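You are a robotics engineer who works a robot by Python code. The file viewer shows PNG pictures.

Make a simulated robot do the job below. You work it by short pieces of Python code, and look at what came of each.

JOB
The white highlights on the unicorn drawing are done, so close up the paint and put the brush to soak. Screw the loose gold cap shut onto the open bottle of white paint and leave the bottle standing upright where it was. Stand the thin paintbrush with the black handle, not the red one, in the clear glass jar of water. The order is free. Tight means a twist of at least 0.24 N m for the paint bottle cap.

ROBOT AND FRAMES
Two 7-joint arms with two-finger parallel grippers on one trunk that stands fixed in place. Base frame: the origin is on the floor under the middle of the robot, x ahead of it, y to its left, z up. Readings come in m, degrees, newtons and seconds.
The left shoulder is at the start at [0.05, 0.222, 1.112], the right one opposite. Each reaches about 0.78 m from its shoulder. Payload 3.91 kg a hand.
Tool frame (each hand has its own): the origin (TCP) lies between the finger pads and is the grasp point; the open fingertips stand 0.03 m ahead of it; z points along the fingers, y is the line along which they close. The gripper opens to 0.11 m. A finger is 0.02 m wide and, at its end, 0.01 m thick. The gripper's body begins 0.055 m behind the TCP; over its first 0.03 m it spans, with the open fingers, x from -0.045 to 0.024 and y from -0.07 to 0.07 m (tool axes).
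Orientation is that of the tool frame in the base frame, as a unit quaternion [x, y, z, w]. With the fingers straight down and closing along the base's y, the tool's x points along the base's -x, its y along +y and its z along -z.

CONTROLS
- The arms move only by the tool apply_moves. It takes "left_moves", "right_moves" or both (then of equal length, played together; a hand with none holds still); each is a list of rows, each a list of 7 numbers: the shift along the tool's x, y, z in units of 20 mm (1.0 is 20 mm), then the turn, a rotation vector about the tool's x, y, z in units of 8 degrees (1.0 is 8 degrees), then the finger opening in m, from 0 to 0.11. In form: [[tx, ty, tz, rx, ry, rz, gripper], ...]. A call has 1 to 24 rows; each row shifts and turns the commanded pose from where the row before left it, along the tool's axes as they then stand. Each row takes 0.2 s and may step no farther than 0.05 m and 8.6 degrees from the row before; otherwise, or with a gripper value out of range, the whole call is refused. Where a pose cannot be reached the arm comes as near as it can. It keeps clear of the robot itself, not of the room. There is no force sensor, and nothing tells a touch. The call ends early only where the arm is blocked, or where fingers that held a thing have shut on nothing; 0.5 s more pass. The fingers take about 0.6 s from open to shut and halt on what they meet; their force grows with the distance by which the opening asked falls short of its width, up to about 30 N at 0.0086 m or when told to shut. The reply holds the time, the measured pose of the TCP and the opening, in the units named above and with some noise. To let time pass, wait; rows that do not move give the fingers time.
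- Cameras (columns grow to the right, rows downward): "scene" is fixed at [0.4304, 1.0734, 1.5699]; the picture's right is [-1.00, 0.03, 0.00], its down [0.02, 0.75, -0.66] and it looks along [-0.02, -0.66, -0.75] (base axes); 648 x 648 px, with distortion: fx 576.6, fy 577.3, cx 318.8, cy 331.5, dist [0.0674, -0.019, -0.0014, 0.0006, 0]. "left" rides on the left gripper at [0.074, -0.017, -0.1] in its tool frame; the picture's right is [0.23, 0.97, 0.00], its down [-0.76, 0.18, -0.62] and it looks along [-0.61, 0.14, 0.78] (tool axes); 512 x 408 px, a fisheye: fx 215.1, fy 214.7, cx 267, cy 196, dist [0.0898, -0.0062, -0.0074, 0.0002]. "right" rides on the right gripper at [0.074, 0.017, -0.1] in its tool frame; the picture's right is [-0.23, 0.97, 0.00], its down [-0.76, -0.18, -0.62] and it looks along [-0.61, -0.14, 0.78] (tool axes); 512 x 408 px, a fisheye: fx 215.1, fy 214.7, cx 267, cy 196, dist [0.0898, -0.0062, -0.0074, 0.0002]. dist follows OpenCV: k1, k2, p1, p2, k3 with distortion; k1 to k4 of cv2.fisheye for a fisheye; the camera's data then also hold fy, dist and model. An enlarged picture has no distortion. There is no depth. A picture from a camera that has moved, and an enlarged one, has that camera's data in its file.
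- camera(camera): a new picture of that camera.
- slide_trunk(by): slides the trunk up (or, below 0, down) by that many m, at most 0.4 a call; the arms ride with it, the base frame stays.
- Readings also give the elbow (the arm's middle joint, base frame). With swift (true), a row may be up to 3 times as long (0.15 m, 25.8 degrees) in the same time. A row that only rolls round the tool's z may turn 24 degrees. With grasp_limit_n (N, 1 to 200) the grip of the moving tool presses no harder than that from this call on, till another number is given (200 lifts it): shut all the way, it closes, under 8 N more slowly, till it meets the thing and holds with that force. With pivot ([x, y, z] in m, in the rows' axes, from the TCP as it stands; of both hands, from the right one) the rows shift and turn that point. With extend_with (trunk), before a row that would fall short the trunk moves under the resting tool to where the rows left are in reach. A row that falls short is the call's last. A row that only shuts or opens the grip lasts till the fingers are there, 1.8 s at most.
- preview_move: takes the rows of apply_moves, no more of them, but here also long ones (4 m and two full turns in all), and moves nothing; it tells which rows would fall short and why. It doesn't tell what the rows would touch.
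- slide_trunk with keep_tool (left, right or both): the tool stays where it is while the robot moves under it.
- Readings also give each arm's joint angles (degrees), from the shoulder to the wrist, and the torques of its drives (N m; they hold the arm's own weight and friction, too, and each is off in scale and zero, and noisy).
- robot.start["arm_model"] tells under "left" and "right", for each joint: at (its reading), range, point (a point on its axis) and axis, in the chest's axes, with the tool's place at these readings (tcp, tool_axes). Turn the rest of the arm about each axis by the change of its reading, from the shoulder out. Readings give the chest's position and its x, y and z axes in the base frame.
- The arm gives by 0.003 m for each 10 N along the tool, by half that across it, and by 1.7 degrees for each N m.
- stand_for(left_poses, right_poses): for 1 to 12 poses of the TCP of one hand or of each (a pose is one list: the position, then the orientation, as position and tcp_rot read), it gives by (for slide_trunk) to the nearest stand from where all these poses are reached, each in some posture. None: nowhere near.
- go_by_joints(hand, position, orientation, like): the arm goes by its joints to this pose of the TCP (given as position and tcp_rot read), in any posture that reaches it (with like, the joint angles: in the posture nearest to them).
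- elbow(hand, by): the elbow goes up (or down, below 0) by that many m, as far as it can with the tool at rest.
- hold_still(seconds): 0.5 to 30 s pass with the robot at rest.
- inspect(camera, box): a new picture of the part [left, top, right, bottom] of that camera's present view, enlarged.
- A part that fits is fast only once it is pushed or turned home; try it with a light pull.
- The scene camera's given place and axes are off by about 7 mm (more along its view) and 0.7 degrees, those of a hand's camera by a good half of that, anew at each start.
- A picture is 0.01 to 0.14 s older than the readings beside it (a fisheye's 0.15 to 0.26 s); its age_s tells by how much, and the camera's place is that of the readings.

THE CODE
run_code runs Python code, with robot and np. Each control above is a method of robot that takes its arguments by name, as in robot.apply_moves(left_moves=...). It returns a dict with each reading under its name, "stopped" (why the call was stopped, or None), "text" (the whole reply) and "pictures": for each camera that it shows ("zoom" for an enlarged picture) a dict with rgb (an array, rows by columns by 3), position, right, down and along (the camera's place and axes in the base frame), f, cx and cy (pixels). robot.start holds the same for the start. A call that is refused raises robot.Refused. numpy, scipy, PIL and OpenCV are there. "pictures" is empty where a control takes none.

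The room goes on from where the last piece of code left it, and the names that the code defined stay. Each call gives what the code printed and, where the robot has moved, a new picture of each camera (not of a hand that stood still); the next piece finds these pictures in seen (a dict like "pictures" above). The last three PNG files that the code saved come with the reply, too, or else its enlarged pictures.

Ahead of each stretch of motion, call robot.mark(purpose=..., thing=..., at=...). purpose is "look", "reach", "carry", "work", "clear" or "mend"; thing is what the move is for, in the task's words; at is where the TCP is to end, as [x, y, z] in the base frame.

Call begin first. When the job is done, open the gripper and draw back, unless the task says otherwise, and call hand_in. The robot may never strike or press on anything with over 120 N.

Request:
begin()

```text
The code runs in /workdir/runs/start0.
t: 0.0
left_position: [0.2263, 0.3333, 1.1093]
left_tcp_rot: [-0.001, 1.0, 0.001, 0.001]
left_opening: 0.11
left_joint angles: [33.6, 126.4, -4.3, 130.7, 134.5, -93.2, 29.5]
left_joint torques: [1.43, 5.87, 3.29, -4.07, -0.04, 0.02, -0.02]
left_elbow: [-0.0316, 0.4621, 1.269]
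right_position: [0.3388, 0.0506, 1.1021]
right_tcp_rot: [0.0, 1.0, 0.0, 0.0]
right_opening: 0.11
right_joint angles: [112.0, 5.1, -78.7, 91.8, -67.2, 101.7, -88.7]
right_joint torques: [11.62, 2.98, 5.44, -0.93, -0.03, -0.01, 0.09]
right_elbow: [0.3262, -0.2288, 1.2275]
trunk travel left (down, up): [-0.354, 0.129]
chest position: [-0.0004, -0.0005, 1.1123]
chest axes: [[1.0, 0.0, 0.0], [0.0, 1.0, 0.0], [0.0, 0.0, 1.0]]
at 0 s; pictures: scene, right, left
```

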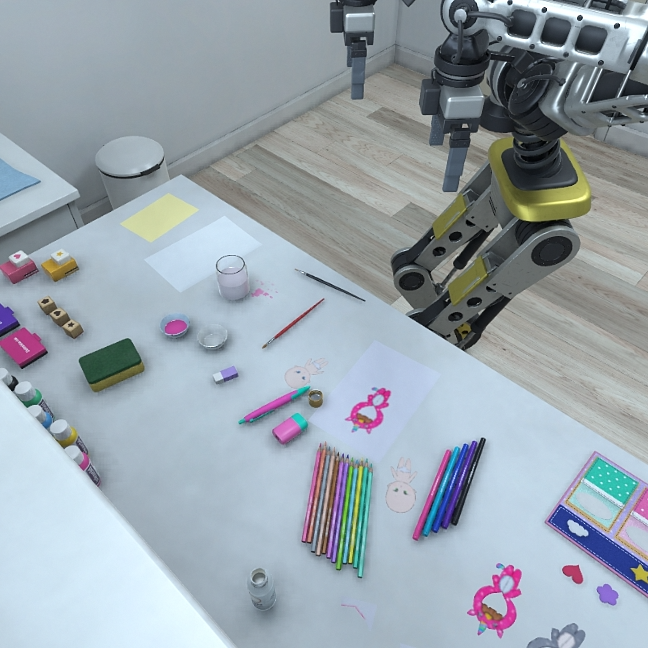

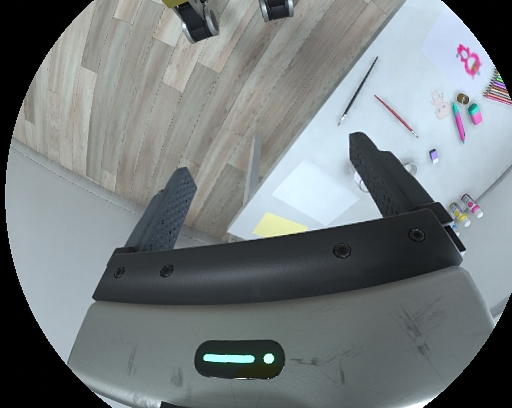

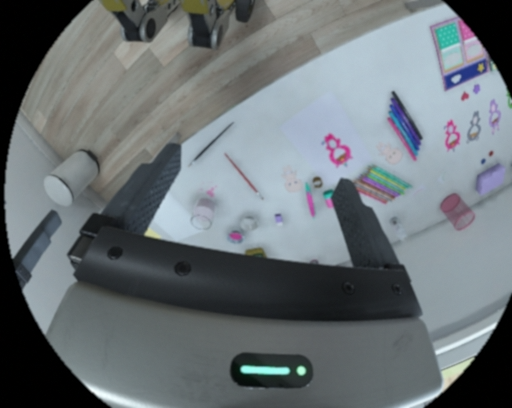

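```python
import json
s=robot.start
print(s.keys())
for k,v in s['pictures'].items():
    print(k,{a:(b if a!='rgb' else b.shape) for a,b in v.items()})
print(s['arm_model'])
from PIL import Image
def zoom(cam,box,name=None):
    r=robot.inspect(camera=cam,box=box)
    p=r['pictures']['zoom']
    if name: Image.fromarray(p['rgb']).save(name)
    return p
zb=zoom('scene',[220,545,310,635],'zb.png')
zc=zoom('scene',[270,360,350,440],'zc.png')
zj=zoom('scene',[200,220,380,360],'zj.png')
print({a:(b if a!='rgb' else b.shape) for a,b in zb.items()})
```

```text
dict_keys(['stopped', 'text', 't', 'left_position', 'left_tcp_rot', 'left_opening', 'left_joint angles', 'left_joint torques', 'left_elbow', 'right_position', 'right_tcp_rot', 'right_opening', 'right_joint angles', 'right_joint torques', 'right_elbow', 'trunk travel left (down, up)', 'chest position', 'chest axes', 'pictures', 'arm_model'])
scene {'position': array([0.4304, 1.0734, 1.5699]), 'right': array([-0.9995,  0.0329,  0.    ]), 'down': array([ 0.0248,  0.7522, -0.6585]), 'along': array([-0.0217, -0.6581, -0.7526]), 'f': 576.6, 'cx': 318.8, 'cy': 331.5, 'fy': 577.3, 'dist': array([ 0.0674, -0.019 , -0.0014,  0.0006,  0.    ]), 'model': 'radial', 'age_s': 0.1, 'rgb': (648, 648, 3)}
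right {'position': array([0.264 , 0.0699, 1.2028]), 'right': array([0.2278, 0.9737, 0.0016]), 'down': array([ 0.7612, -0.179 ,  0.6233]), 'along': array([ 0.6072, -0.1408, -0.782 ]), 'f': 215.1, 'cx': 267.0, 'cy': 196.0, 'fy': 214.7, 'dist': array([ 0.0898, -0.0062, -0.0074,  0.0002]), 'model': 'fisheye', 'age_s': 0.254, 'rgb': (408, 512, 3)}
left {'position': array([0.155 , 0.3168, 1.2095]), 'right': array([-2.267e-01,  9.739e-01,  2.000e-04]), 'down': array([0.7601, 0.1767, 0.6253]), 'along': array([ 0.609 ,  0.1419, -0.7804]), 'f': 215.1, 'cx': 267.0, 'cy': 196.0, 'fy': 214.7, 'dist': array([ 0.0898, -0.0062, -0.0074,  0.0002]), 'model': 'fisheye', 'age_s': 0.195, 'rgb': (408, 512, 3)}
{'left': {'at': [33.57, 126.4, -4.33, 130.69, 134.54, -93.2, 29.52], 'range': [[-66.0, 170.0], [-23.0, 147.0], [-147.0, 147.0], [2.0, 144.0], [-164.0, 164.0], [-115.0, 115.0], [-172.0, 172.0]], 'point': [[0.05, 0.1578, 0.0], [0.05, 0.2222, 0.0], [0.0207, 0.2941, 0.0441], [-0.0304, 0.4627, 0.1572], [0.0561, 0.4302, 0.1765], [0.2263, 0.3341, 0.1877], [0.2264, 0.3341, 0.1327]], 'axis': [[0.0, -1.0, 0.0], [0.8332, 0.0, 0.5529], [0.3281, -0.8049, -0.4945], [0.3809, 0.5917, -0.7105], [-0.8694, 0.4909, -0.0572], [-0.4916, -0.8708, -0.0016], [-0.002, -0.0007, 1.0]], 'slides': [False, False, False, False, False, False, False], 'tcp': [0.2267, 0.3342, -0.0023], 'tool_axes': [[-1.0, -0.0013, -0.002], [-0.0013, 1.0, 0.0007], [0.002, 0.0007, -1.0]]}, 'right': {'at': [111.97, 5.07, -78.72, 91.76, -67.22, 101.67, -88.72], 'range': [[-66.0, 170.0], [-23.0, 147.0], [-147.0, 147.0], [2.0, 144.0], [-164.0, 164.0], [-115.0, 115.0], [-172.0, 172.0]], 'point': [[0.05, -0.1578, 0.0], [0.05, -0.2222, 0.0], [0.1325, -0.2301, 0.0333], [0.325, -0.229, 0.1152], [0.3416, -0.1399, 0.1414], [0.3374, 0.0518, 0.181], [0.3374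, 0.0518, 0.126]], 'axis': [[0.0, -1.0, 0.0], [0.3742, 0.0, -0.9274], [0.9237, -0.0883, 0.3727], [-0.383, -0.1948, 0.903], [-0.0212, 0.9791, 0.2022], [-0.9998, -0.0217, 0.0001], [-0.0001, 0.0, -1.0]], 'slides': [False, False, False, False, False, False, False], 'tcp': [0.3374, 0.0518, -0.009], 'tool_axes': [[-1.0, 0.0007, 0.0001], [0.0007, 1.0, 0.0], [-0.0001, 0.0, -1.0]]}}
{'position': array([0.4304, 1.0734, 1.5699]), 'right': array([-0.9995,  0.0329,  0.    ]), 'down': array([ 0.0248,  0.7522, -0.6585]), 'along': array([-0.0217, -0.6581, -0.7526]), 'f': 4187.4, 'cx': 711.5, 'cy': -1528.5, 'age_s': 0.1, 'rgb': (648, 648, 3)}
at 0 s; pictures: zb.png, zc.png, zj.png
```

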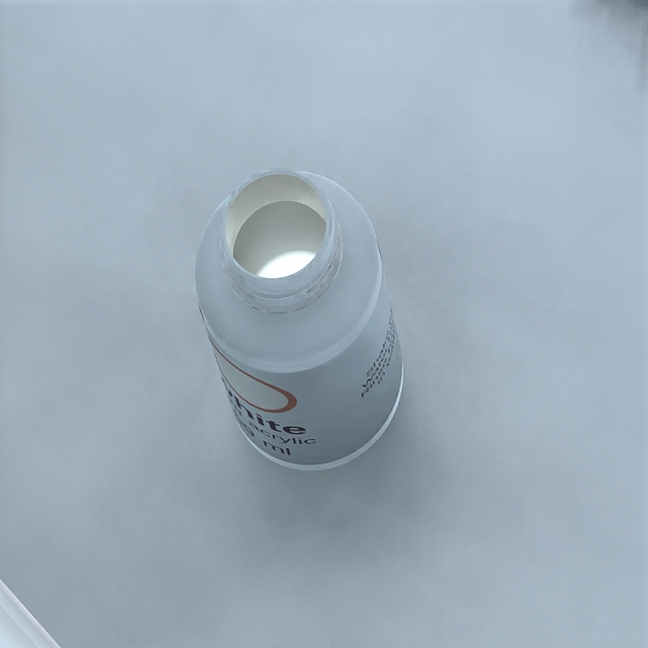

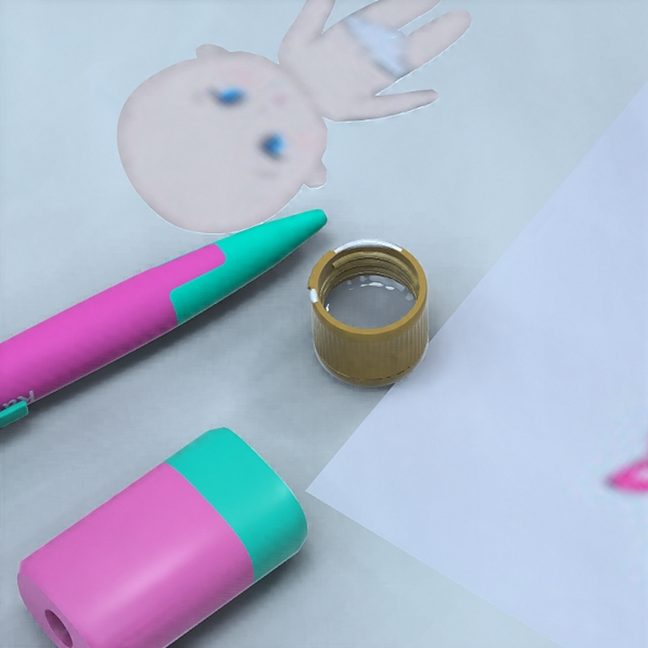

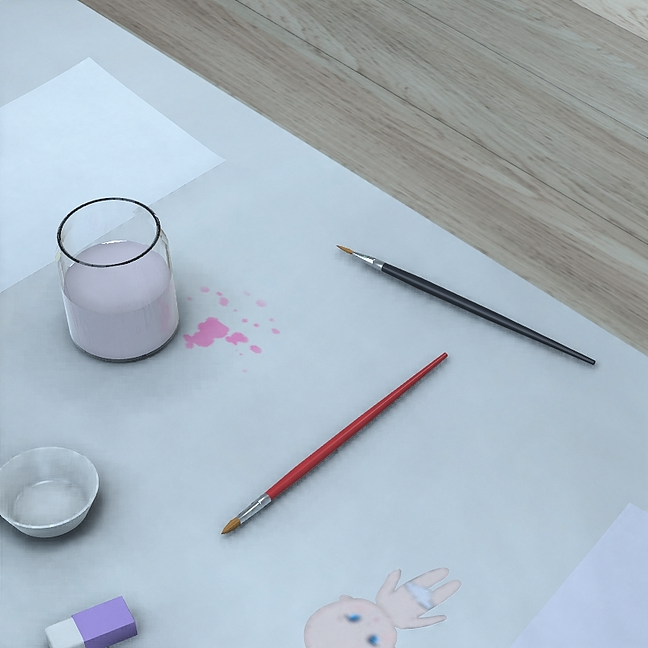

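```python
import cv2
from scipy.spatial.transform import Rotation as R
def ray(p,u,v):
    m=p.get('model')
    fx=p['f'];fy=p.get('fy',fx)
    K=np.array([[fx,0,p['cx']],[0,fy,p['cy']],[0,0,1.]])
    pt=np.array([[[u,v]]],float)
    if m=='fisheye':
        xy=cv2.fisheye.undistortPoints(pt,K,np.array(p['dist'],float)).ravel()
    elif m=='radial':
        xy=cv2.undistortPoints(pt,K,np.array(p['dist'],float)).ravel()
    else:
        xy=np.array([(u-p['cx'])/fx,(v-p['cy'])/fy])
    d=xy[0]*np.array(p['right'])+xy[1]*np.array(p['down'])+np.array(p['along'])
    return np.array(p['position'],float),d/np.linalg.norm(d)
def proj(p,X):
    X=np.atleast_2d(np.array(X,float))-p['position']
    c=np.stack([X@p['right'],X@p['down'],X@p['along']],1)
    m=p.get('model');fx=p['f'];fy=p.get('fy',fx)
    K=np.array([[fx,0,p['cx']],[0,fy,p['cy']],[0,0,1.]])
    if m=='fisheye':
        return cv2.fisheye.projectPoints(c.reshape(-1,1,3),np.zeros(3),np.zeros(3),K,np.array(p['dist'],float))[0].reshape(-1,2)
    if m=='radial':
        return cv2.projectPoints(c,np.zeros(3),np.zeros(3),K,np.array(p['dist'],float))[0].reshape(-1,2)
    return np.stack([c[:,0]/c[:,2]*fx+p['cx'],c[:,1]/c[:,2]*fy+p['cy']],1)
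def onz(p,u,v,z):
    o,d=ray(p,u,v); return o+d*(z-o[2])/d[2]
def tri(obs):
    A=np.zeros((3,3));b=np.zeros(3);rs=[]
    for p,u,v in obs:
        o,d=ray(p,u,v);M=np.eye(3)-np.outer(d,d);A+=M;b+=M@o;rs.append((o,d))
    X=np.linalg.solve(A,b)
    return X,[np.linalg.norm(np.cross(X-o,d)) for o,d in rs]
np.set_printoptions(precision=4,suppress=True)
zr=zoom('right',[325,35,445,155],'zr.png')
zl=zoom('left',[175,105,295,225],'zl.png')
zl2=zoom('left',[295,135,415,255],'zl2.png')
```

```text
at 0 s; pictures: zr.png, zl.png, zl2.png
```

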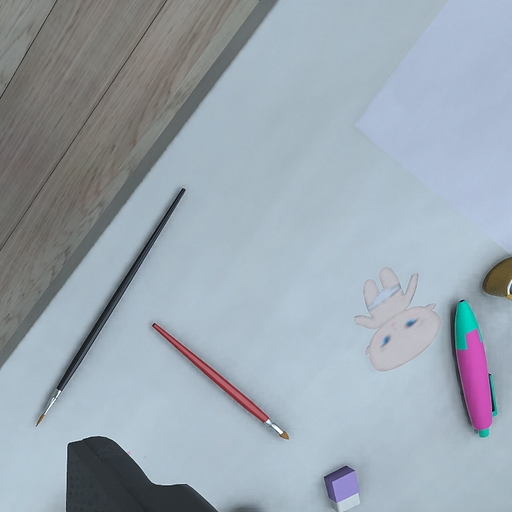

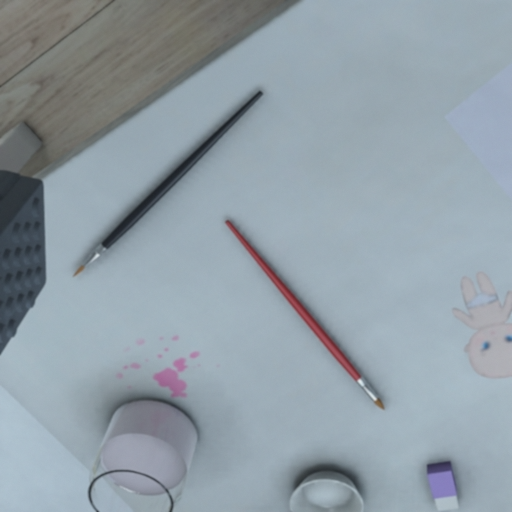

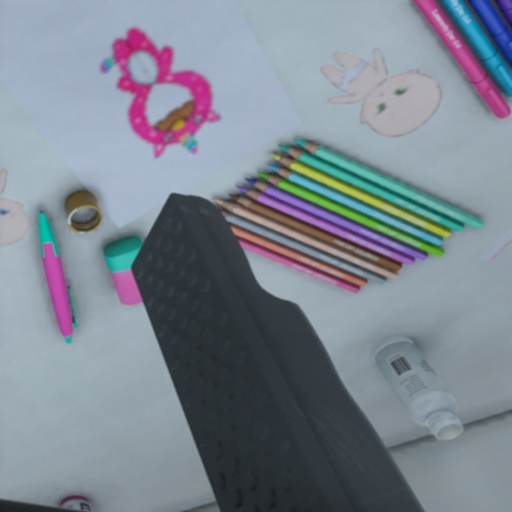

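```python
pts={
'black_end':[(zj,595,363),(zr,184,189),(zl,261,92)],
'black_tip':[(zj,336,246),(zr,37,426),(zl,73,276)],
'red_end':[(zj,447,354),(zr,153,324),(zl,227,221)],
'red_tip':[(zj,221,533),(zr,289,439),(zl,384,409)],
'paper':[(zj,632,502),(zr,355,124),(zl,446,117)],
'paper2':[(zc,305,490),(zl2,119,227)],
'pen_tip':[(zc,326,215),(zr,462,300),(zl2,42,210)],
'cap_top':[(zc,367,288),(zl2,85,218)],
'bottle_top':[(zb,279,227),(zl2,449,431)],
'jar_top':[(zj,109,231),(zl,131,497)],
}
for k,o in pts.items():
    print(k,*tri(o))
    if len(o)==3: print('    ',tri(o[:2])[0],tri(o[1:])[0],tri([o[0],o[2]])[0])
```

```text
black_end [0.3173 0.2837 0.7583] [np.float64(0.005022583757162802), np.float64(0.0013628436262328734), np.float64(0.005823424416042488)]
     [0.3147 0.2843 0.7555] [0.3181 0.2813 0.7645] [0.3176 0.2848 0.76  ]
black_tip [0.4562 0.1859 0.7594] [np.float64(0.003988622689960007), np.float64(0.001541287407597287), np.float64(0.005024105324917737)]
     [0.4548 0.1862 0.7561] [0.4547 0.1848 0.7657] [0.4565 0.1871 0.7609]
red_end [0.3972 0.2736 0.7581] [np.float64(0.004887295147490912), np.float64(0.0017057424294165478), np.float64(0.005757409376367676)]
     [0.3951 0.2739 0.7549] [0.3975 0.2716 0.7633] [0.3973 0.2752 0.7605]
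red_tip [0.5166 0.3962 0.7589] [np.float64(0.005353402276421724), np.float64(0.0006451005903220477), np.float64(0.005891871375865647)]
     [0.5149 0.3979 0.7563] [0.5136 0.3916 0.7673] [0.5168 0.3963 0.7592]
paper [0.3076 0.3833 0.7579] [np.float64(0.0056620416797824825), np.float64(0.001303621247335556), np.float64(0.006336708440566593)]
     [0.3047 0.3842 0.7554] [0.3089 0.3796 0.7641] [0.308  0.3841 0.7594]
paper2 [0.4367 0.5514 0.7548] [np.float64(0.005964408832626481), np.float64(0.005964408832626351)]
pen_tip [0.4302 0.4881 0.7626] [np.float64(0.005392144076169619), np.float64(0.0006076066339882486), np.float64(0.005949730964850279)]
     [0.428  0.49   0.7607] [0.4283 0.4816 0.7714] [0.4305 0.4881 0.7626]
cap_top [0.4227 0.5153 0.7742] [np.float64(0.005818595536249333), np.float64(0.005818595536249311)]
bottle_top [0.5018 0.8245 0.841 ] [np.float64(0.007058703871880305), np.float64(0.007058703871880069)]
jar_top [0.5745 0.2412 0.8249] [np.float64(0.0039611047079097595), np.float64(0.003961104707909801)]
at 0 s; pictures: none, as the robot has not moved
```

```python
S0=s['pictures']['scene'];L0=s['pictures']['left'];R0=s['pictures']['right']
for uv in [(182,175),(390,304),(648,470),(0,268),(0,385),(120,515),(235,648)]:
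    print(uv,onz(S0,*uv,0.755))
za=zoom('left',[330,130,510,310],'za.png')
zg=zoom('scene',[320,0,520,200],'zg.png')
zs=zoom('scene',[0,348,300,648],'zs.png')
```

```text
(182, 175) [ 0.7231 -0.1549  0.755 ]
(390, 304) [0.2653 0.2941 0.755 ]
(648, 470) [-0.085   0.6578  0.755 ]
(0, 268) [1.05   0.1687 0.755 ]
(0, 385) [0.9554 0.4647 0.755 ]
(120, 515) [0.7078 0.7058 0.755 ]
(235, 648) [0.5294 0.8842 0.755 ]
at 0 s; pictures: za.png, zg.png, zs.png
```

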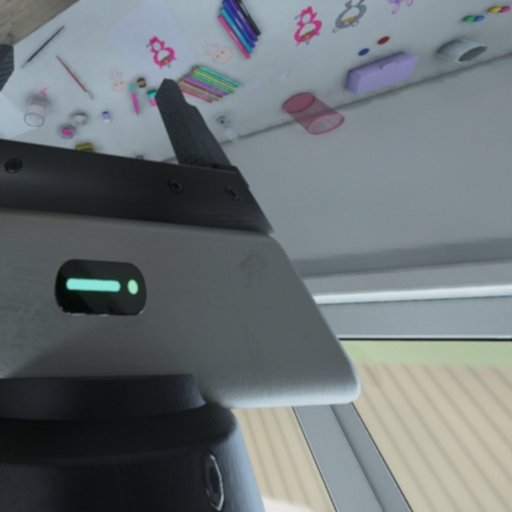

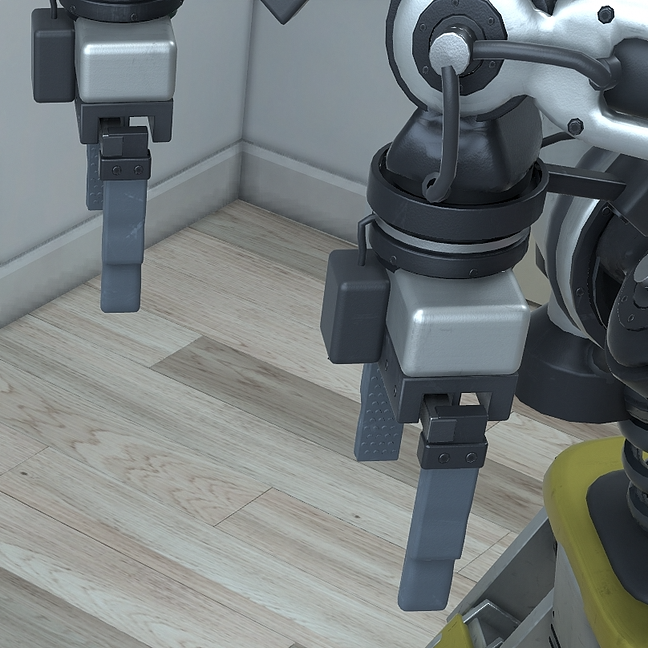

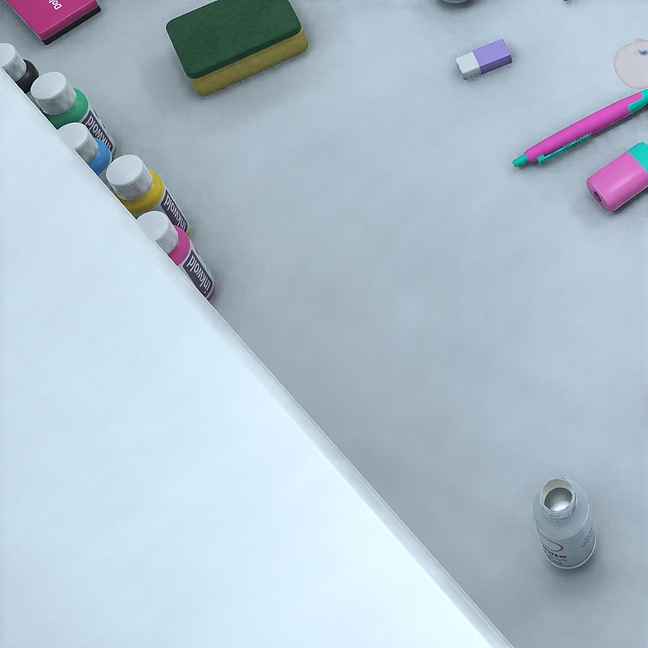

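```python
def plane(p,a,b):
    o,d1=ray(p,*a);_,d2=ray(p,*b);n=np.cross(d1,d2);n/=np.linalg.norm(n);return n,n@o
n1,c1=plane(za,(320,298),(505,290))
for uv in [(0,385),(120,515),(235,648)]:
    o,d=ray(S0,*uv);print(o+d*(c1-n1@o)/(n1@d))
def T(r,h):
    return np.array(r[h+'_position'],float),R.from_quat(r[h+'_tcp_rot'])
def draw(p,lines,name,col=(255,0,0),pts=None):
    im=np.ascontiguousarray(p['rgb']).copy()
    for l in lines:
        uv=proj(p,l)
        cv2.polylines(im,[np.round(uv*16).astype(np.int32)],False,col,1,cv2.LINE_AA,4)
    if pts is not None:
        for u in proj(p,pts): cv2.circle(im,tuple(np.round(u*16).astype(int)),32,(0,255,0),-1,cv2.LINE_AA,4)
    if name: Image.fromarray(im).save(name)
    return im
def fingerlines(pos,rot,op):
    out=[]
    for sg in (1,-1):
        c=np.array([[-.01,sg*op/2,.03],[.01,sg*op/2,.03],[.01,sg*(op/2+.01),.03],[-.01,sg*(op/2+.01),.03],[-.01,sg*op/2,.03]])
        out.append(pos+rot.apply(c))
    return out
pl,rl=T(s,'left');pr,rr=T(s,'right')
zf1=zoom('scene',[405,120,485,200]);draw(zf1,fingerlines(pl,rl,.11),'a.png')
zf2=zoom('scene',[325,45,390,110]);draw(zf2,fingerlines(pr,rr,.11),'b.png')
f1=zoom('left',[135,125,205,195]);f2=zoom('left',[315,160,385,230]);f3=zoom('right',[150,150,220,220]);f4=zoom('right',[330,115,400,185])
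ims=[draw(f1,fingerlines(pl,rl,.11),None),draw(f2,fingerlines(pl,rl,.11),None),draw(f3,fingerlines(pr,rr,.11),None),draw(f4,fingerlines(pr,rr,.11),None)]
Image.fromarray(np.vstack([np.hstack(ims[:2]),np.hstack(ims[2:])])).save('c.png')
r=robot.inspect(camera='left',box=[135,125,205,195]);print(r.keys(),r['text'])
for i in range(4):
    r=robot.camera(camera='left');print(r.keys(),r['pictures']['left']['position'],r['pictures']['left']['along'])
print(f1['position'],f2['position'],zl['position'])
```

```text
[0.6948 0.7669 1.1595]
[0.5695 0.8891 1.1614]
[0.4799 0.9788 1.1626]
dict_keys(['stopped', 'text', '5.88 times; it has an f, cx and cy of its own', 'pictures']) 5.88 times; it has an f, cx and cy of its own
dict_keys(['stopped', 'text', 'taken', 'pictures']) [0.155  0.3168 1.2095] [ 0.609   0.1419 -0.7804]
dict_keys(['stopped', 'text', 'taken', 'pictures']) [0.155  0.3168 1.2095] [ 0.609   0.1419 -0.7804]
dict_keys(['stopped', 'text', 'taken', 'pictures']) [0.155  0.3168 1.2095] [ 0.609   0.1419 -0.7804]
dict_keys(['stopped', 'text', 'taken', 'pictures']) [0.155  0.3168 1.2095] [ 0.609   0.1419 -0.7804]
[0.155  0.3168 1.2095] [0.155  0.3168 1.2095] [0.155  0.3168 1.2095]
at 0 s; pictures: a.png, b.png, c.png
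```

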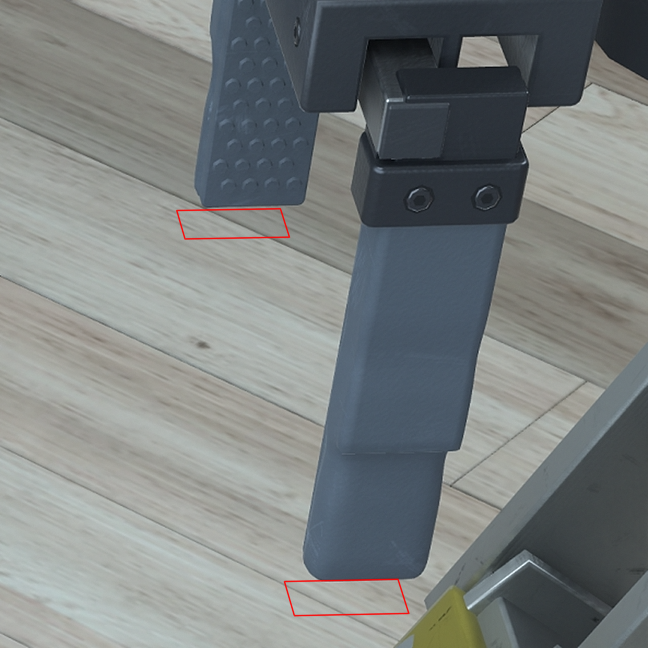

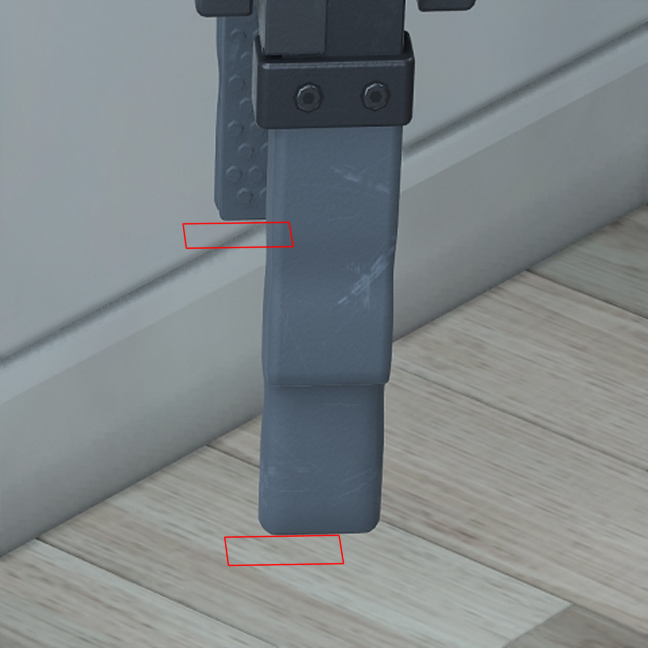

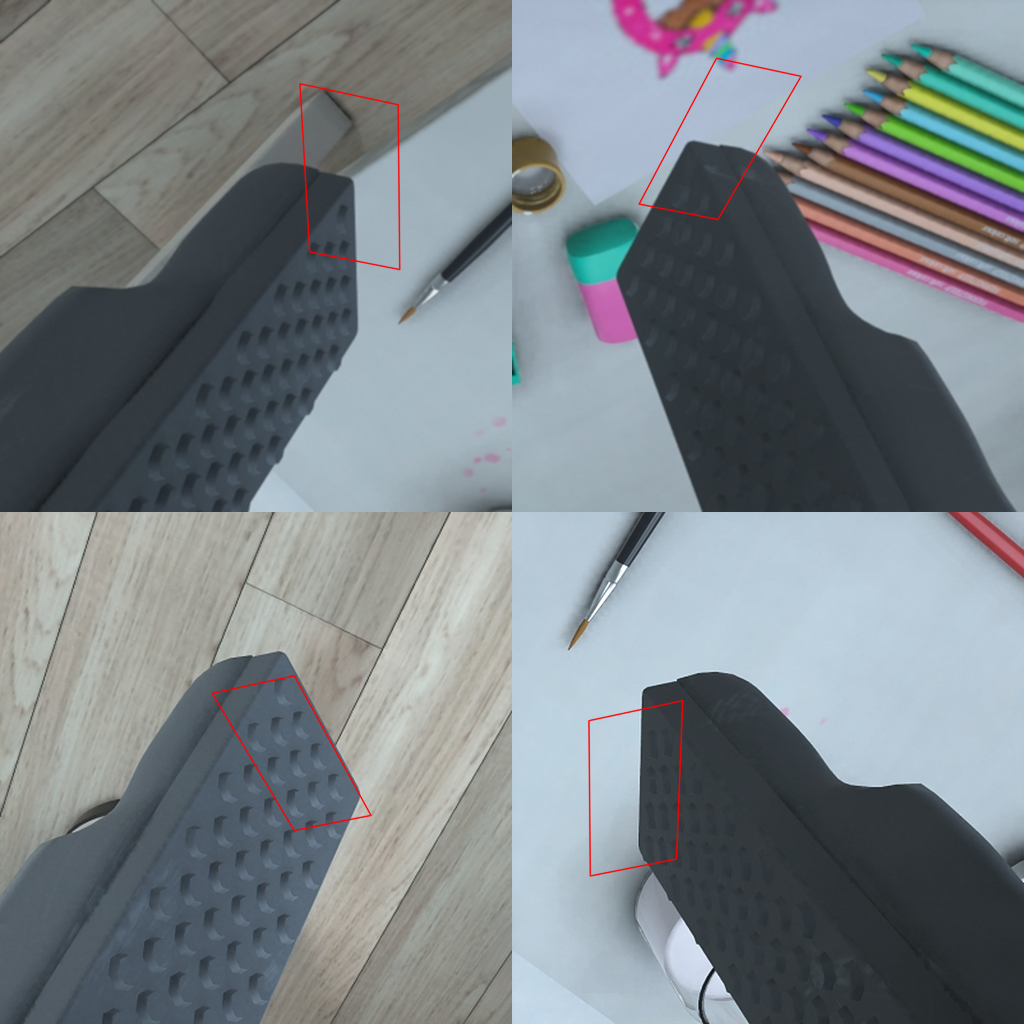

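```python
from scipy.optimize import least_squares
CAL={'scene':np.zeros(6),'left':np.zeros(6),'right':np.zeros(6)}; ZT=0.756
PN={}
def Rof(p):
    M=np.stack([p['right'],p['down'],p['along']],1);u,_,vt=np.linalg.svd(M);return u@vt
def fix(p,cal=None,pn=None):
    cam=p['cam'];d=(CAL if cal is None else cal)[cam]
    d=d+(PN if pn is None else pn).get((cam,p['sid']),np.zeros(6))
    M=Rof(p);q=dict(p);q['position']=p['position']+M@d[:3]
    M2=M@R.from_rotvec(d[3:]).as_matrix();q['right'],q['down'],q['along']=M2.T
    return q
SID=0
def tag(p,cam,sid=None):
    p['cam']=cam;p['sid']=(0 if cam=='scene' else (SID if sid is None else sid));return p
for p in (zb,zc,zj,zf1,zf2,S0,zs): tag(p,'scene')
for p in (zl,zl2,f1,f2,L0,za): tag(p,'left')
for p in (zr,f3,f4,R0): tag(p,'right')
def zoom(cam,box,name=None):
    p=robot.inspect(camera=cam,box=[int(round(b)) for b in box])['pictures']['zoom']
    if name: Image.fromarray(p['rgb']).save(name)
    return tag(p,cam)
def full(cam): return tag(robot.camera(camera=cam)['pictures'][cam],cam)
def zoomat(cam,X,half=None,name=None):
    f=full(cam);u,v=proj(fix(f),X)[0];H,W=f['rgb'].shape[:2]
    if half is None: half=54 if cam=='scene' else 40
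    u=np.clip(u,half,W-half);v=np.clip(v,half,H-half)
    return zoom(cam,[u-half,v-half,u+half,v+half],name)
def ortho(p,c,half,res=0.0003,z=None):
    z=ZT if z is None else z
    n=int(2*half/res);g=(np.arange(n)-(n-1)/2)*res
    X,Y=np.meshgrid(g,g)
    P=np.stack([c[0]-Y.ravel(),c[1]-X.ravel(),np.full(n*n,z)],1)
    uv=proj(fix(p),P).reshape(n,n,2).astype(np.float32)
    return cv2.remap(p['rgb'],uv[...,0],uv[...,1],cv2.INTER_LINEAR)
# known points: (picture,u,v,X,sigma_m,use pose noise)
KN=[]
def ft(pos,rot,x,y): return pos+rot.apply([x,y,.03])
# tool pose consistent with the camera data
MNT={}
for h,sg in (('left',1),('right',-1)):
    MNT[h]=None
for p,(pos,rot),y,a,b in [(f1,(pl,rl),-.055,(354,178),(357,335)),(f2,(pl,rl),.055,(176,140),(104,274)),(f3,(pr,rr),-.055,(285,139),(360,282)),(f4,(pr,rr),.055,(131,177),(127,336))]:
    KN.append((p,*a,ft(pos,rot,.0097,y),.0004,False));KN.append((p,*b,ft(pos,rot,-.0097,y),.0004,False))
KN+= [(zf1,200,207,ft(pl,rl,-.01,-.055),.0006,False),(zf1,305,205,ft(pl,rl,.01,-.055),.0006,False),(zf2,219,220,ft(pr,rr,-.01,-.055),.0006,False)]
print(rl.inv().apply(L0['position']-pl),rl.inv().as_matrix()@Rof(L0));print(rr.inv().apply(R0['position']-pr),rr.inv().as_matrix()@Rof(R0))
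FREE={k:v for k,v in pts.items() if k in('black_end','black_tip','red_end','red_tip','pen_tip','cap_top','bottle_top')}
FLAT={k:pts[k] for k in('paper','paper2')}
_lc={}
def lray(p,u,v):
    k=(id(p),u,v)
    if k not in _lc: _lc[k]=(Rof(p).T@ray(dict(p,right=Rof(p)[:,0],down=Rof(p)[:,1],along=Rof(p)[:,2]),u,v)[1],Rof(p),p)
    return _lc[k][:2]
def bundle(verbose=True):
    global ZT,PN,PTS
    cams=['scene','left','right']
    sids=sorted({(o[0]['cam'],o[0]['sid']) for d in (FREE,FLAT) for v in d.values() for o in v if o[0]['cam']!='scene'})
    x0=[CAL[c] for c in cams]+[np.zeros(6) for _ in sids]+[[ZT]]
    x0+=[tri([(fix(p),u,v) for p,u,v in o])[0] for o in FREE.values()]+[onz(fix(o[0][0]),*o[0][1:],ZT)[:2] for o in FLAT.values()]
    x0=np.concatenate(x0)
    def unp(x):
        cal={c:x[6*i:6*i+6] for i,c in enumerate(cams)};i=18
        pn={}
        for sd in sids: pn[sd]=x[i:i+6];i+=6
        z=x[i];i+=1;P={}
        for k in FREE: P[k]=x[i:i+3];i+=3
        for k in FLAT: P[k]=np.r_[x[i:i+2],z];i+=2
        return cal,pn,z,P
    def res(x,rep=False):
        cal,pn,z,P=unp(x);out=[];cache={}
        def e(p,u,v,X,usepn=True):
            l,M=lray(p,u,v);key=(p['cam'],p['sid'],usepn)
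            if key not in cache:
                d=cal[p['cam']]+(pn.get(key[:2],0) if usepn else 0);cache[key]=(d[:3],R.from_rotvec(d[3:]).as_matrix())
            t,Q=cache[key]
            Xc=Q.T@(M.T@(X-p['position'])-t)
            return np.cross(Xc,l),np.linalg.norm(Xc)
        for p,u,v,X,sg,up in KN:
            r_,_=e(p,u,v,X,up);out.append(r_/sg)
            if rep: print('known',p['cam'],round(np.linalg.norm(r_)*1000,2),end='; ')
        for d,ang in ((FREE,.001),(FLAT,.0005)):
            for k,o in d.items():
                rs=[]
                for p,u,v in o:
                    r_,D=e(p,u,v,P[k]);out.append(r_/(.0001+ang*D*(.5 if p['cam']=='scene' else 1)));rs.append(round(float(np.linalg.norm(r_))*1000,2))
                if rep: print(k,P[k],rs)
        out.append(cal['scene']/np.r_[.005,.005,.009,[np.radians(.55)]*3])
        for c in cams[1:]: out.append(cal[c]/np.r_[.003,.003,.005,[np.radians(.35)]*3])
        for sd in sids: out.append(pn[sd]/np.r_[[.0003]*3,[np.radians(.08)]*3])
        return np.concatenate(out)
    sol=least_squares(res,x0,x_scale=1e-3,loss='soft_l1',f_scale=2)
    cal,PN,ZT,PTS=unp(sol.x);CAL.update(cal)
    if verbose: res(sol.x,True)
    sd=np.sqrt(np.diag(np.linalg.inv(sol.jac.T@sol.jac)))
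    for i,c in enumerate(cams): print(c,cal[c][:3]*1000,np.degrees(cal[c][3:]),'sd',sd[6*i:6*i+3]*1000,np.degrees(sd[6*i+3:6*i+6]))
    print('ZT',ZT,sd[18+6*len(sids)])
bundle()
marks={'splash':(262,292,.025),'doll1':(305,372,.03),'uni':(368,410,.04),'doll2':(401,487,.035),'uni2':(495,600,.04)}
MK={k:(onz(fix(S0),u,v,ZT),h) for k,(u,v,h) in marks.items()}
MZ={}
rows=[]
for k,(c,h) in MK.items():
    MZ[k]={cam:zoomat(cam,c) for cam in ('scene','left','right')}
    rows.append(np.vstack([cv2.resize(ortho(p,c,h),(200,200)) for p in MZ[k].values()]))
Image.fromarray(np.hstack(rows)).save('a.png')
```

```text
[ 0.0711 -0.0162 -0.1004] [[ 0.2247 -0.7617 -0.6077]
 [ 0.9744  0.1765  0.1391]
 [ 0.0013 -0.6234  0.7819]]
[ 0.0748  0.0193 -0.1007] [[-0.2278 -0.7612 -0.6072]
 [ 0.9737 -0.1791 -0.1408]
 [-0.0016 -0.6233  0.782 ]]
known left 0.23; known left 0.34; known left 0.24; known left 0.35; known right 0.1; known right 0.36; known right 0.31; known right 0.2; known scene 0.71; known scene 0.54; known scene 0.68; black_end [0.3224 0.2849 0.7423] [0.34, 0.11, 0.16]
black_tip [0.4651 0.1854 0.7438] [0.77, 0.39, 0.28]
red_end [0.4043 0.2749 0.7426] [0.3, 0.48, 0.64]
red_tip [0.5254 0.4004 0.7453] [0.38, 0.31, 0.25]
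pen_tip [0.4365 0.4938 0.749 ] [0.24, 0.31, 0.45]
cap_top [0.4282 0.5212 0.7608] [0.14, 0.17]
bottle_top [0.5064 0.8363 0.831 ] [0.25, 0.7]
paper [0.312  0.3866 0.742 ] [0.97, 0.16, 0.61]
paper2 [0.4424 0.5583 0.742 ] [0.35, 0.64]
scene [  4.2367  -0.6201 -13.7051] [-0.5054 -0.773   0.5272] sd [3.2526 2.582  4.9182] [0.1669 0.1844 0.1487]
left [ 2.8213 -9.0293  1.9755] [-0.2514  0.2964 -0.1966] sd [0.6381 0.5737 0.5571] [0.1994 0.1968 0.1413]
right [-2.9978  1.46    8.7375] [-0.0434  0.3074 -0.1809] sd [0.6484 0.5565 0.5597] [0.204  0.2131 0.1366]
ZT 0.7420402153324627 0.002207094461741351
at 0 s; pictures: a.png
```

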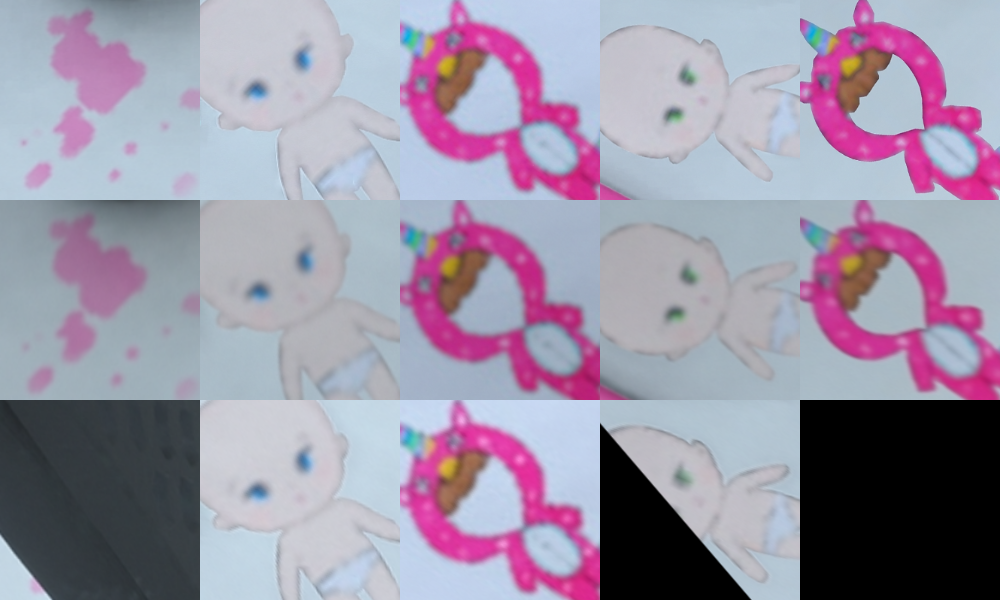

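```python
def feat(im):
    im=cv2.GaussianBlur(im.astype(np.float32),(0,0),1.5)+5
    g=im.mean(2);return np.dstack([np.log(im[...,0]/im[...,1]),np.log(im[...,2]/im[...,1]),np.log(g)-cv2.GaussianBlur(np.log(g),(0,0),15)]).astype(np.float32)
def match(k,p,search=.008,res=.0003):
    c,h=MK[k];h=h*.85
    a=ortho(MZ[k]['scene'],c,h,res);b=ortho(p,c,h+search,res)
    m=cv2.matchTemplate(feat(b),feat(a),cv2.TM_CCOEFF_NORMED);_,sc,_,(j,i)=cv2.minMaxLoc(m)
    if not(0<i<m.shape[0]-1 and 0<j<m.shape[1]-1): return None,0
    dj=.5*(m[i,j-1]-m[i,j+1])/(m[i,j-1]-2*m[i,j]+m[i,j+1]);di=.5*(m[i-1,j]-m[i+1,j])/(m[i-1,j]-2*m[i,j]+m[i+1,j])
    X=np.array([c[0]-(i+di-(m.shape[0]-1)/2)*res,c[1]-(j+dj-(m.shape[1]-1)/2)*res,ZT])
    return (p,*proj(fix(p),X)[0]),sc
MUV={k:proj(fix(MZ[k]['scene']),MK[k][0])[0] for k in MK}
def remk():
    for k in MK: MK[k]=(onz(fix(MZ[k]['scene']),*MUV[k],ZT),MK[k][1])
for k in MK:
    FLAT[k]=[(MZ[k]['scene'],*MUV[k])]
    for cam in ('left','right'):
        o,sc=match(k,MZ[k][cam]);print(k,cam,sc)
        if sc>.85: FLAT[k].append(o)
# known points now given in tool terms
KN=[]
for p,(pos,rot),y,a,b in [(f1,(pl,rl),-1,(354,178),(357,335)),(f2,(pl,rl),1,(176,140),(104,274)),(f3,(pr,rr),-1,(285,139),(360,282)),(f4,(pr,rr),1,(131,177),(127,336))]:
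    KN.append((p,*a,(pos,rot,1,y,.11),.0003,False));KN.append((p,*b,(pos,rot,-1,y,.11),.0003,False))
KN+= [(zf1,200,207,(pl,rl,-1,-1,.11),.0006,False),(zf1,305,205,(pl,rl,1,-1,.11),.0006,False),(zf2,219,220,(pr,rr,-1,-1,.11),.0006,False)]
FG=np.array([.0097,0,.028])
def bundle(verbose=True):
    global ZT,PN,PTS,FG
    cams=['scene','left','right']
    sids=sorted({(o[0]['cam'],o[0]['sid']) for d in (FREE,FLAT) for v in d.values() for o in v if o[0]['cam']!='scene'})
    x0=[CAL[c] for c in cams]+[FG]+[PN.get(sd,np.zeros(6)) for sd in sids]+[[ZT]]
    x0+=[tri([(fix(p),u,v) for p,u,v in o])[0] for o in FREE.values()]+[onz(fix(o[0][0]),*o[0][1:],ZT)[:2] for o in FLAT.values()]
    x0=np.concatenate(x0)
    def unp(x):
        cal={c:x[6*i:6*i+6] for i,c in enumerate(cams)};i=21
        pn={}
        for sd in sids: pn[sd]=x[i:i+6];i+=6
        z=x[i];i+=1;P={}
        for k in FREE: P[k]=x[i:i+3];i+=3
        for k in FLAT: P[k]=np.r_[x[i:i+2],z];i+=2
        return cal,pn,z,P
    def res(x,rep=False):
        cal,pn,z,P=unp(x);out=[];cache={};fg=x[18:21]
        def e(p,u,v,X,usepn=True):
            l,M=lray(p,u,v);key=(p['cam'],p['sid'],usepn)
            if key not in cache:
                d=cal[p['cam']]+(pn.get(key[:2],0) if usepn else 0);cache[key]=(d[:3],R.from_rotvec(d[3:]).as_matrix())
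            t,Q=cache[key]
            Xc=Q.T@(M.T@(X-p['position'])-t)
            return Xc-l*(Xc@l),np.linalg.norm(Xc)
        for p,u,v,(pos,rot,sx,sy,op),sg,up in KN:
            X=pos+rot.apply([sx*fg[0],sy*(op/2+fg[1]),fg[2]])
            r_,_=e(p,u,v,X,up);out.append(r_/sg)
            if rep: print('known',p['cam'],round(np.linalg.norm(r_)*1000,2),end='; ')
        for d,ang in ((FREE,.001),(FLAT,.0005)):
            for k,o in d.items():
                rs=[]
                for p,u,v in o:
                    r_,D=e(p,u,v,P[k]);out.append(r_/(.0001+ang*D*(.5 if p['cam']=='scene' else 1)));rs.append(round(float(np.linalg.norm(r_))*1000,2))
                if rep: print(k,P[k],rs)
        out.append(cal['scene']/np.r_[.005,.005,.009,[np.radians(.55)]*3])
        for c in cams[1:]: out.append(cal[c]/np.r_[.003,.003,.005,[np.radians(.35)]*3])
        for sd in sids: out.append(pn[sd]/np.r_[[.0003]*3,[np.radians(.08)]*3])
        out.append((fg-[.0097,0,.028])/[.0005,.001,.003])
        return np.concatenate(out)
    sol=least_squares(res,x0,x_scale=1e-3,loss='soft_l1',f_scale=2)
    cal,PN,ZT,PTS=unp(sol.x);CAL.update(cal);FG=sol.x[18:21]
    if verbose: res(sol.x,True)
    sd=np.sqrt(np.diag(np.linalg.inv(sol.jac.T@sol.jac)))
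    for i,c in enumerate(cams): print(c,cal[c][:3]*1000,np.degrees(cal[c][3:]),'sd',sd[6*i:6*i+3]*1000,np.degrees(sd[6*i+3:6*i+6]))
    print('ZT',ZT,sd[21+6*len(sids)],'FG',FG,sd[18:21],'cost',sol.cost)
    remk()
bundle()
```

```text
splash left 0.9904965758323669
splash right 0
doll1 left 0.9822787046432495
doll1 right 0.9734565019607544
uni left 0.9973816871643066
uni right 0.9920223355293274
doll2 left 0.9740654230117798
doll2 right 0.1574038565158844
uni2 left 0.9812392592430115
uni2 right 0
known left 0.16; known left 0.22; known left 0.13; known left 0.11; known right 0.11; known right 0.17; known right 0.12; known right 0.05; known scene 0.74; known scene 0.19; known scene 0.49; black_end [0.3218 0.2841 0.7462] [0.18, 0.06, 0.12]
black_tip [0.4645 0.1846 0.7478] [0.56, 0.44, 0.39]
red_end [0.4037 0.274  0.7465] [0.29, 0.43, 0.58]
red_tip [0.5246 0.3996 0.7492] [0.03, 0.04, 0.04]
pen_tip [0.4357 0.4928 0.7528] [0.14, 0.38, 0.44]
cap_top [0.4272 0.5204 0.7648] [0.15, 0.18]
bottle_top [0.5049 0.8348 0.8348] [0.24, 0.7]
paper [0.3115 0.3858 0.7456] [1.08, 0.18, 0.56]
paper2 [0.4414 0.5573 0.7456] [0.2, 0.33]
splash [0.5292 0.2486 0.7456] [0.29, 0.22]
doll1 [0.4447 0.4553 0.7456] [0.05, 0.09, 0.06]
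uni [0.3381 0.5401 0.7456] [0.39, 0.29, 0.21]
doll2 [0.2999 0.682  0.7456] [0.12, 0.21]
uni2 [0.195  0.846  0.7456] [0.09, 0.18]
scene [  5.2514  -1.4761 -12.89  ] [-0.3844 -0.7907  0.4651] sd [2.8672 2.4844 4.4353] [0.1354 0.1567 0.1198]
left [ 3.2695 -7.3236 -2.2855] [-0.2647  0.1772 -0.2769] sd [0.4801 1.4586 1.8495] [0.1787 0.1495 0.1023]
right [-2.5479  3.0966  4.089 ] [-0.1504  0.1515 -0.2374] sd [0.4901 1.4318 1.9061] [0.1754 0.159  0.1098]
ZT 0.7455927395430051 0.0028247963185497574 FG [0.0097 0.0012 0.0276] [0.0001 0.0004 0.0022] cost 20.386995788362665
at 0 s; pictures: none, as the robot has not moved
```

```python
def circ(c,r,ax=(0,0,1),n=72):
    ax=np.array(ax,float);ax/=np.linalg.norm(ax);a=np.cross(ax,[.3,.5,.1]);a/=np.linalg.norm(a);b=np.cross(ax,a)
    t=np.linspace(0,2*np.pi,n+1)[:,None];return np.array(c)+r*(np.cos(t)*a+np.sin(t)*b)
def fitc(p,uvs,z):
    P=np.array([onz(fix(p),u,v,z)[:2] for u,v in uvs])
    so=least_squares(lambda x:np.linalg.norm(P-x[:2],axis=1)-x[2],np.r_[P.mean(0),.01],x_scale=1e-3);return so.x,np.abs(so.fun).max()
cap_top_uv=[(307,288),(427,287),(367,240),(367,336),(324,322),(410,322)]
cap_bot_uv=[(368,390),(329,375),(408,375),(315,352),(426,352)]
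bot_top_uv=[(222,224),(335,228),(279,170),(279,283)]
bot_bot_uv=[(313,472),(270,461),(360,456),(390,422),(404,380)]
jar_top_uv=[(56,237),(161,228),(110,197),(108,267)]
jar_bot_uv=[(122,363),(90,355),(160,352),(177,331)]
def objs():
    print('cap',fitc(zc,cap_top_uv,PTS['cap_top'][2]),fitc(zc,cap_bot_uv,ZT+.001),PTS['cap_top'][2]-ZT)
    print('bottle',fitc(zb,bot_top_uv,PTS['bottle_top'][2]),fitc(zb,bot_bot_uv,ZT+.002),PTS['bottle_top'][2]-ZT)
    jt=tri([(fix(p),u,v) for p,u,v in pts['jar_top']])[0]
    print('jar',jt,fitc(zj,jar_top_uv,jt[2]),fitc(zj,jar_bot_uv,ZT+.002),jt[2]-ZT)
objs()
B=PTS['bottle_top'];C=PTS['cap_top']
draw(fix(zb),[circ(B,.0098),circ([*B[:2],ZT+.002],.0173),circ([*B[:2],ZT+.068],.0173),circ([*B[:2],ZT+.076],.0105)],'a.png')
draw(fix(zc),[circ(C,.0133),circ([*C[:2],ZT],.0133)],'b.png')
for nm,uv,z in [('pen tip',(326,215),.007),('pen edge',(270,272),.007),('pen edge',(180,325),.007),('pen edge',(30,405),.007),('sharp',(225,428),.017),('sharp',(305,520),.017),('sharp',(305,540),.008),('sharp',(165,463),.017)]:
    X=onz(fix(zc),*uv,ZT+z);print(nm,X,(X-C)[:2],np.linalg.norm((X-C)[:2]),np.degrees(np.arctan2(*(X-C)[1::-1])))
zbl=zoomat('left',B-[0,0,.04],25)
draw(fix(zbl),[circ(B,.0098),circ([*B[:2],ZT+.002],.0173),circ([*B[:2],ZT+.068],.0173),circ([*B[:2],ZT+.076],.0105)],'c.png')
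```

```text
cap (array([0.4273, 0.5202, 0.0124]), np.float64(0.00028211013175808916)) (array([0.4271, 0.5216, 0.0121]), np.float64(0.0003019330978131663)) 0.01919215205574787
bottle (array([0.5047, 0.8348, 0.0097]), np.float64(0.00015868361329370202)) (array([0.5059, 0.834 , 0.0167]), np.float64(0.00013258034413296885)) 0.08924085937499593
jar [0.5845 0.2407 0.8157] (array([0.5851, 0.2403, 0.0282]), np.float64(0.0002027059637683716)) (array([0.5834, 0.2447, 0.0291]), np.float64(0.0001054535786820035)) 0.07007932672361361
pen tip [0.4357 0.4925 0.7526] [ 0.0085 -0.0279] 0.02914340734856175 -73.00498224335682
pen edge [0.448  0.5069 0.7526] [ 0.0208 -0.0135] 0.024786295012809368 -32.887887055601304
pen edge [0.4673 0.5197 0.7526] [ 0.0401 -0.0006] 0.040102964723283854 -0.8960781598534249
pen edge [0.4988 0.5386 0.7526] [0.0716 0.0182] 0.07384312619833731 14.279039820478197
sharp [0.4575 0.5524 0.7626] [0.0303 0.032 ] 0.04407541238962736 46.5590229373164
sharp [0.4414 0.575  0.7626] [0.0142 0.0547] 0.056488702681572044 75.44669185813414
sharp [0.4417 0.5742 0.7536] [0.0145 0.0539] 0.0557656840907211 74.97842106893992
sharp [0.4699 0.5603 0.7626] [0.0427 0.04  ] 0.05846276043390209 43.13014955216408
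at 0 s; pictures: a.png, b.png, c.png
```

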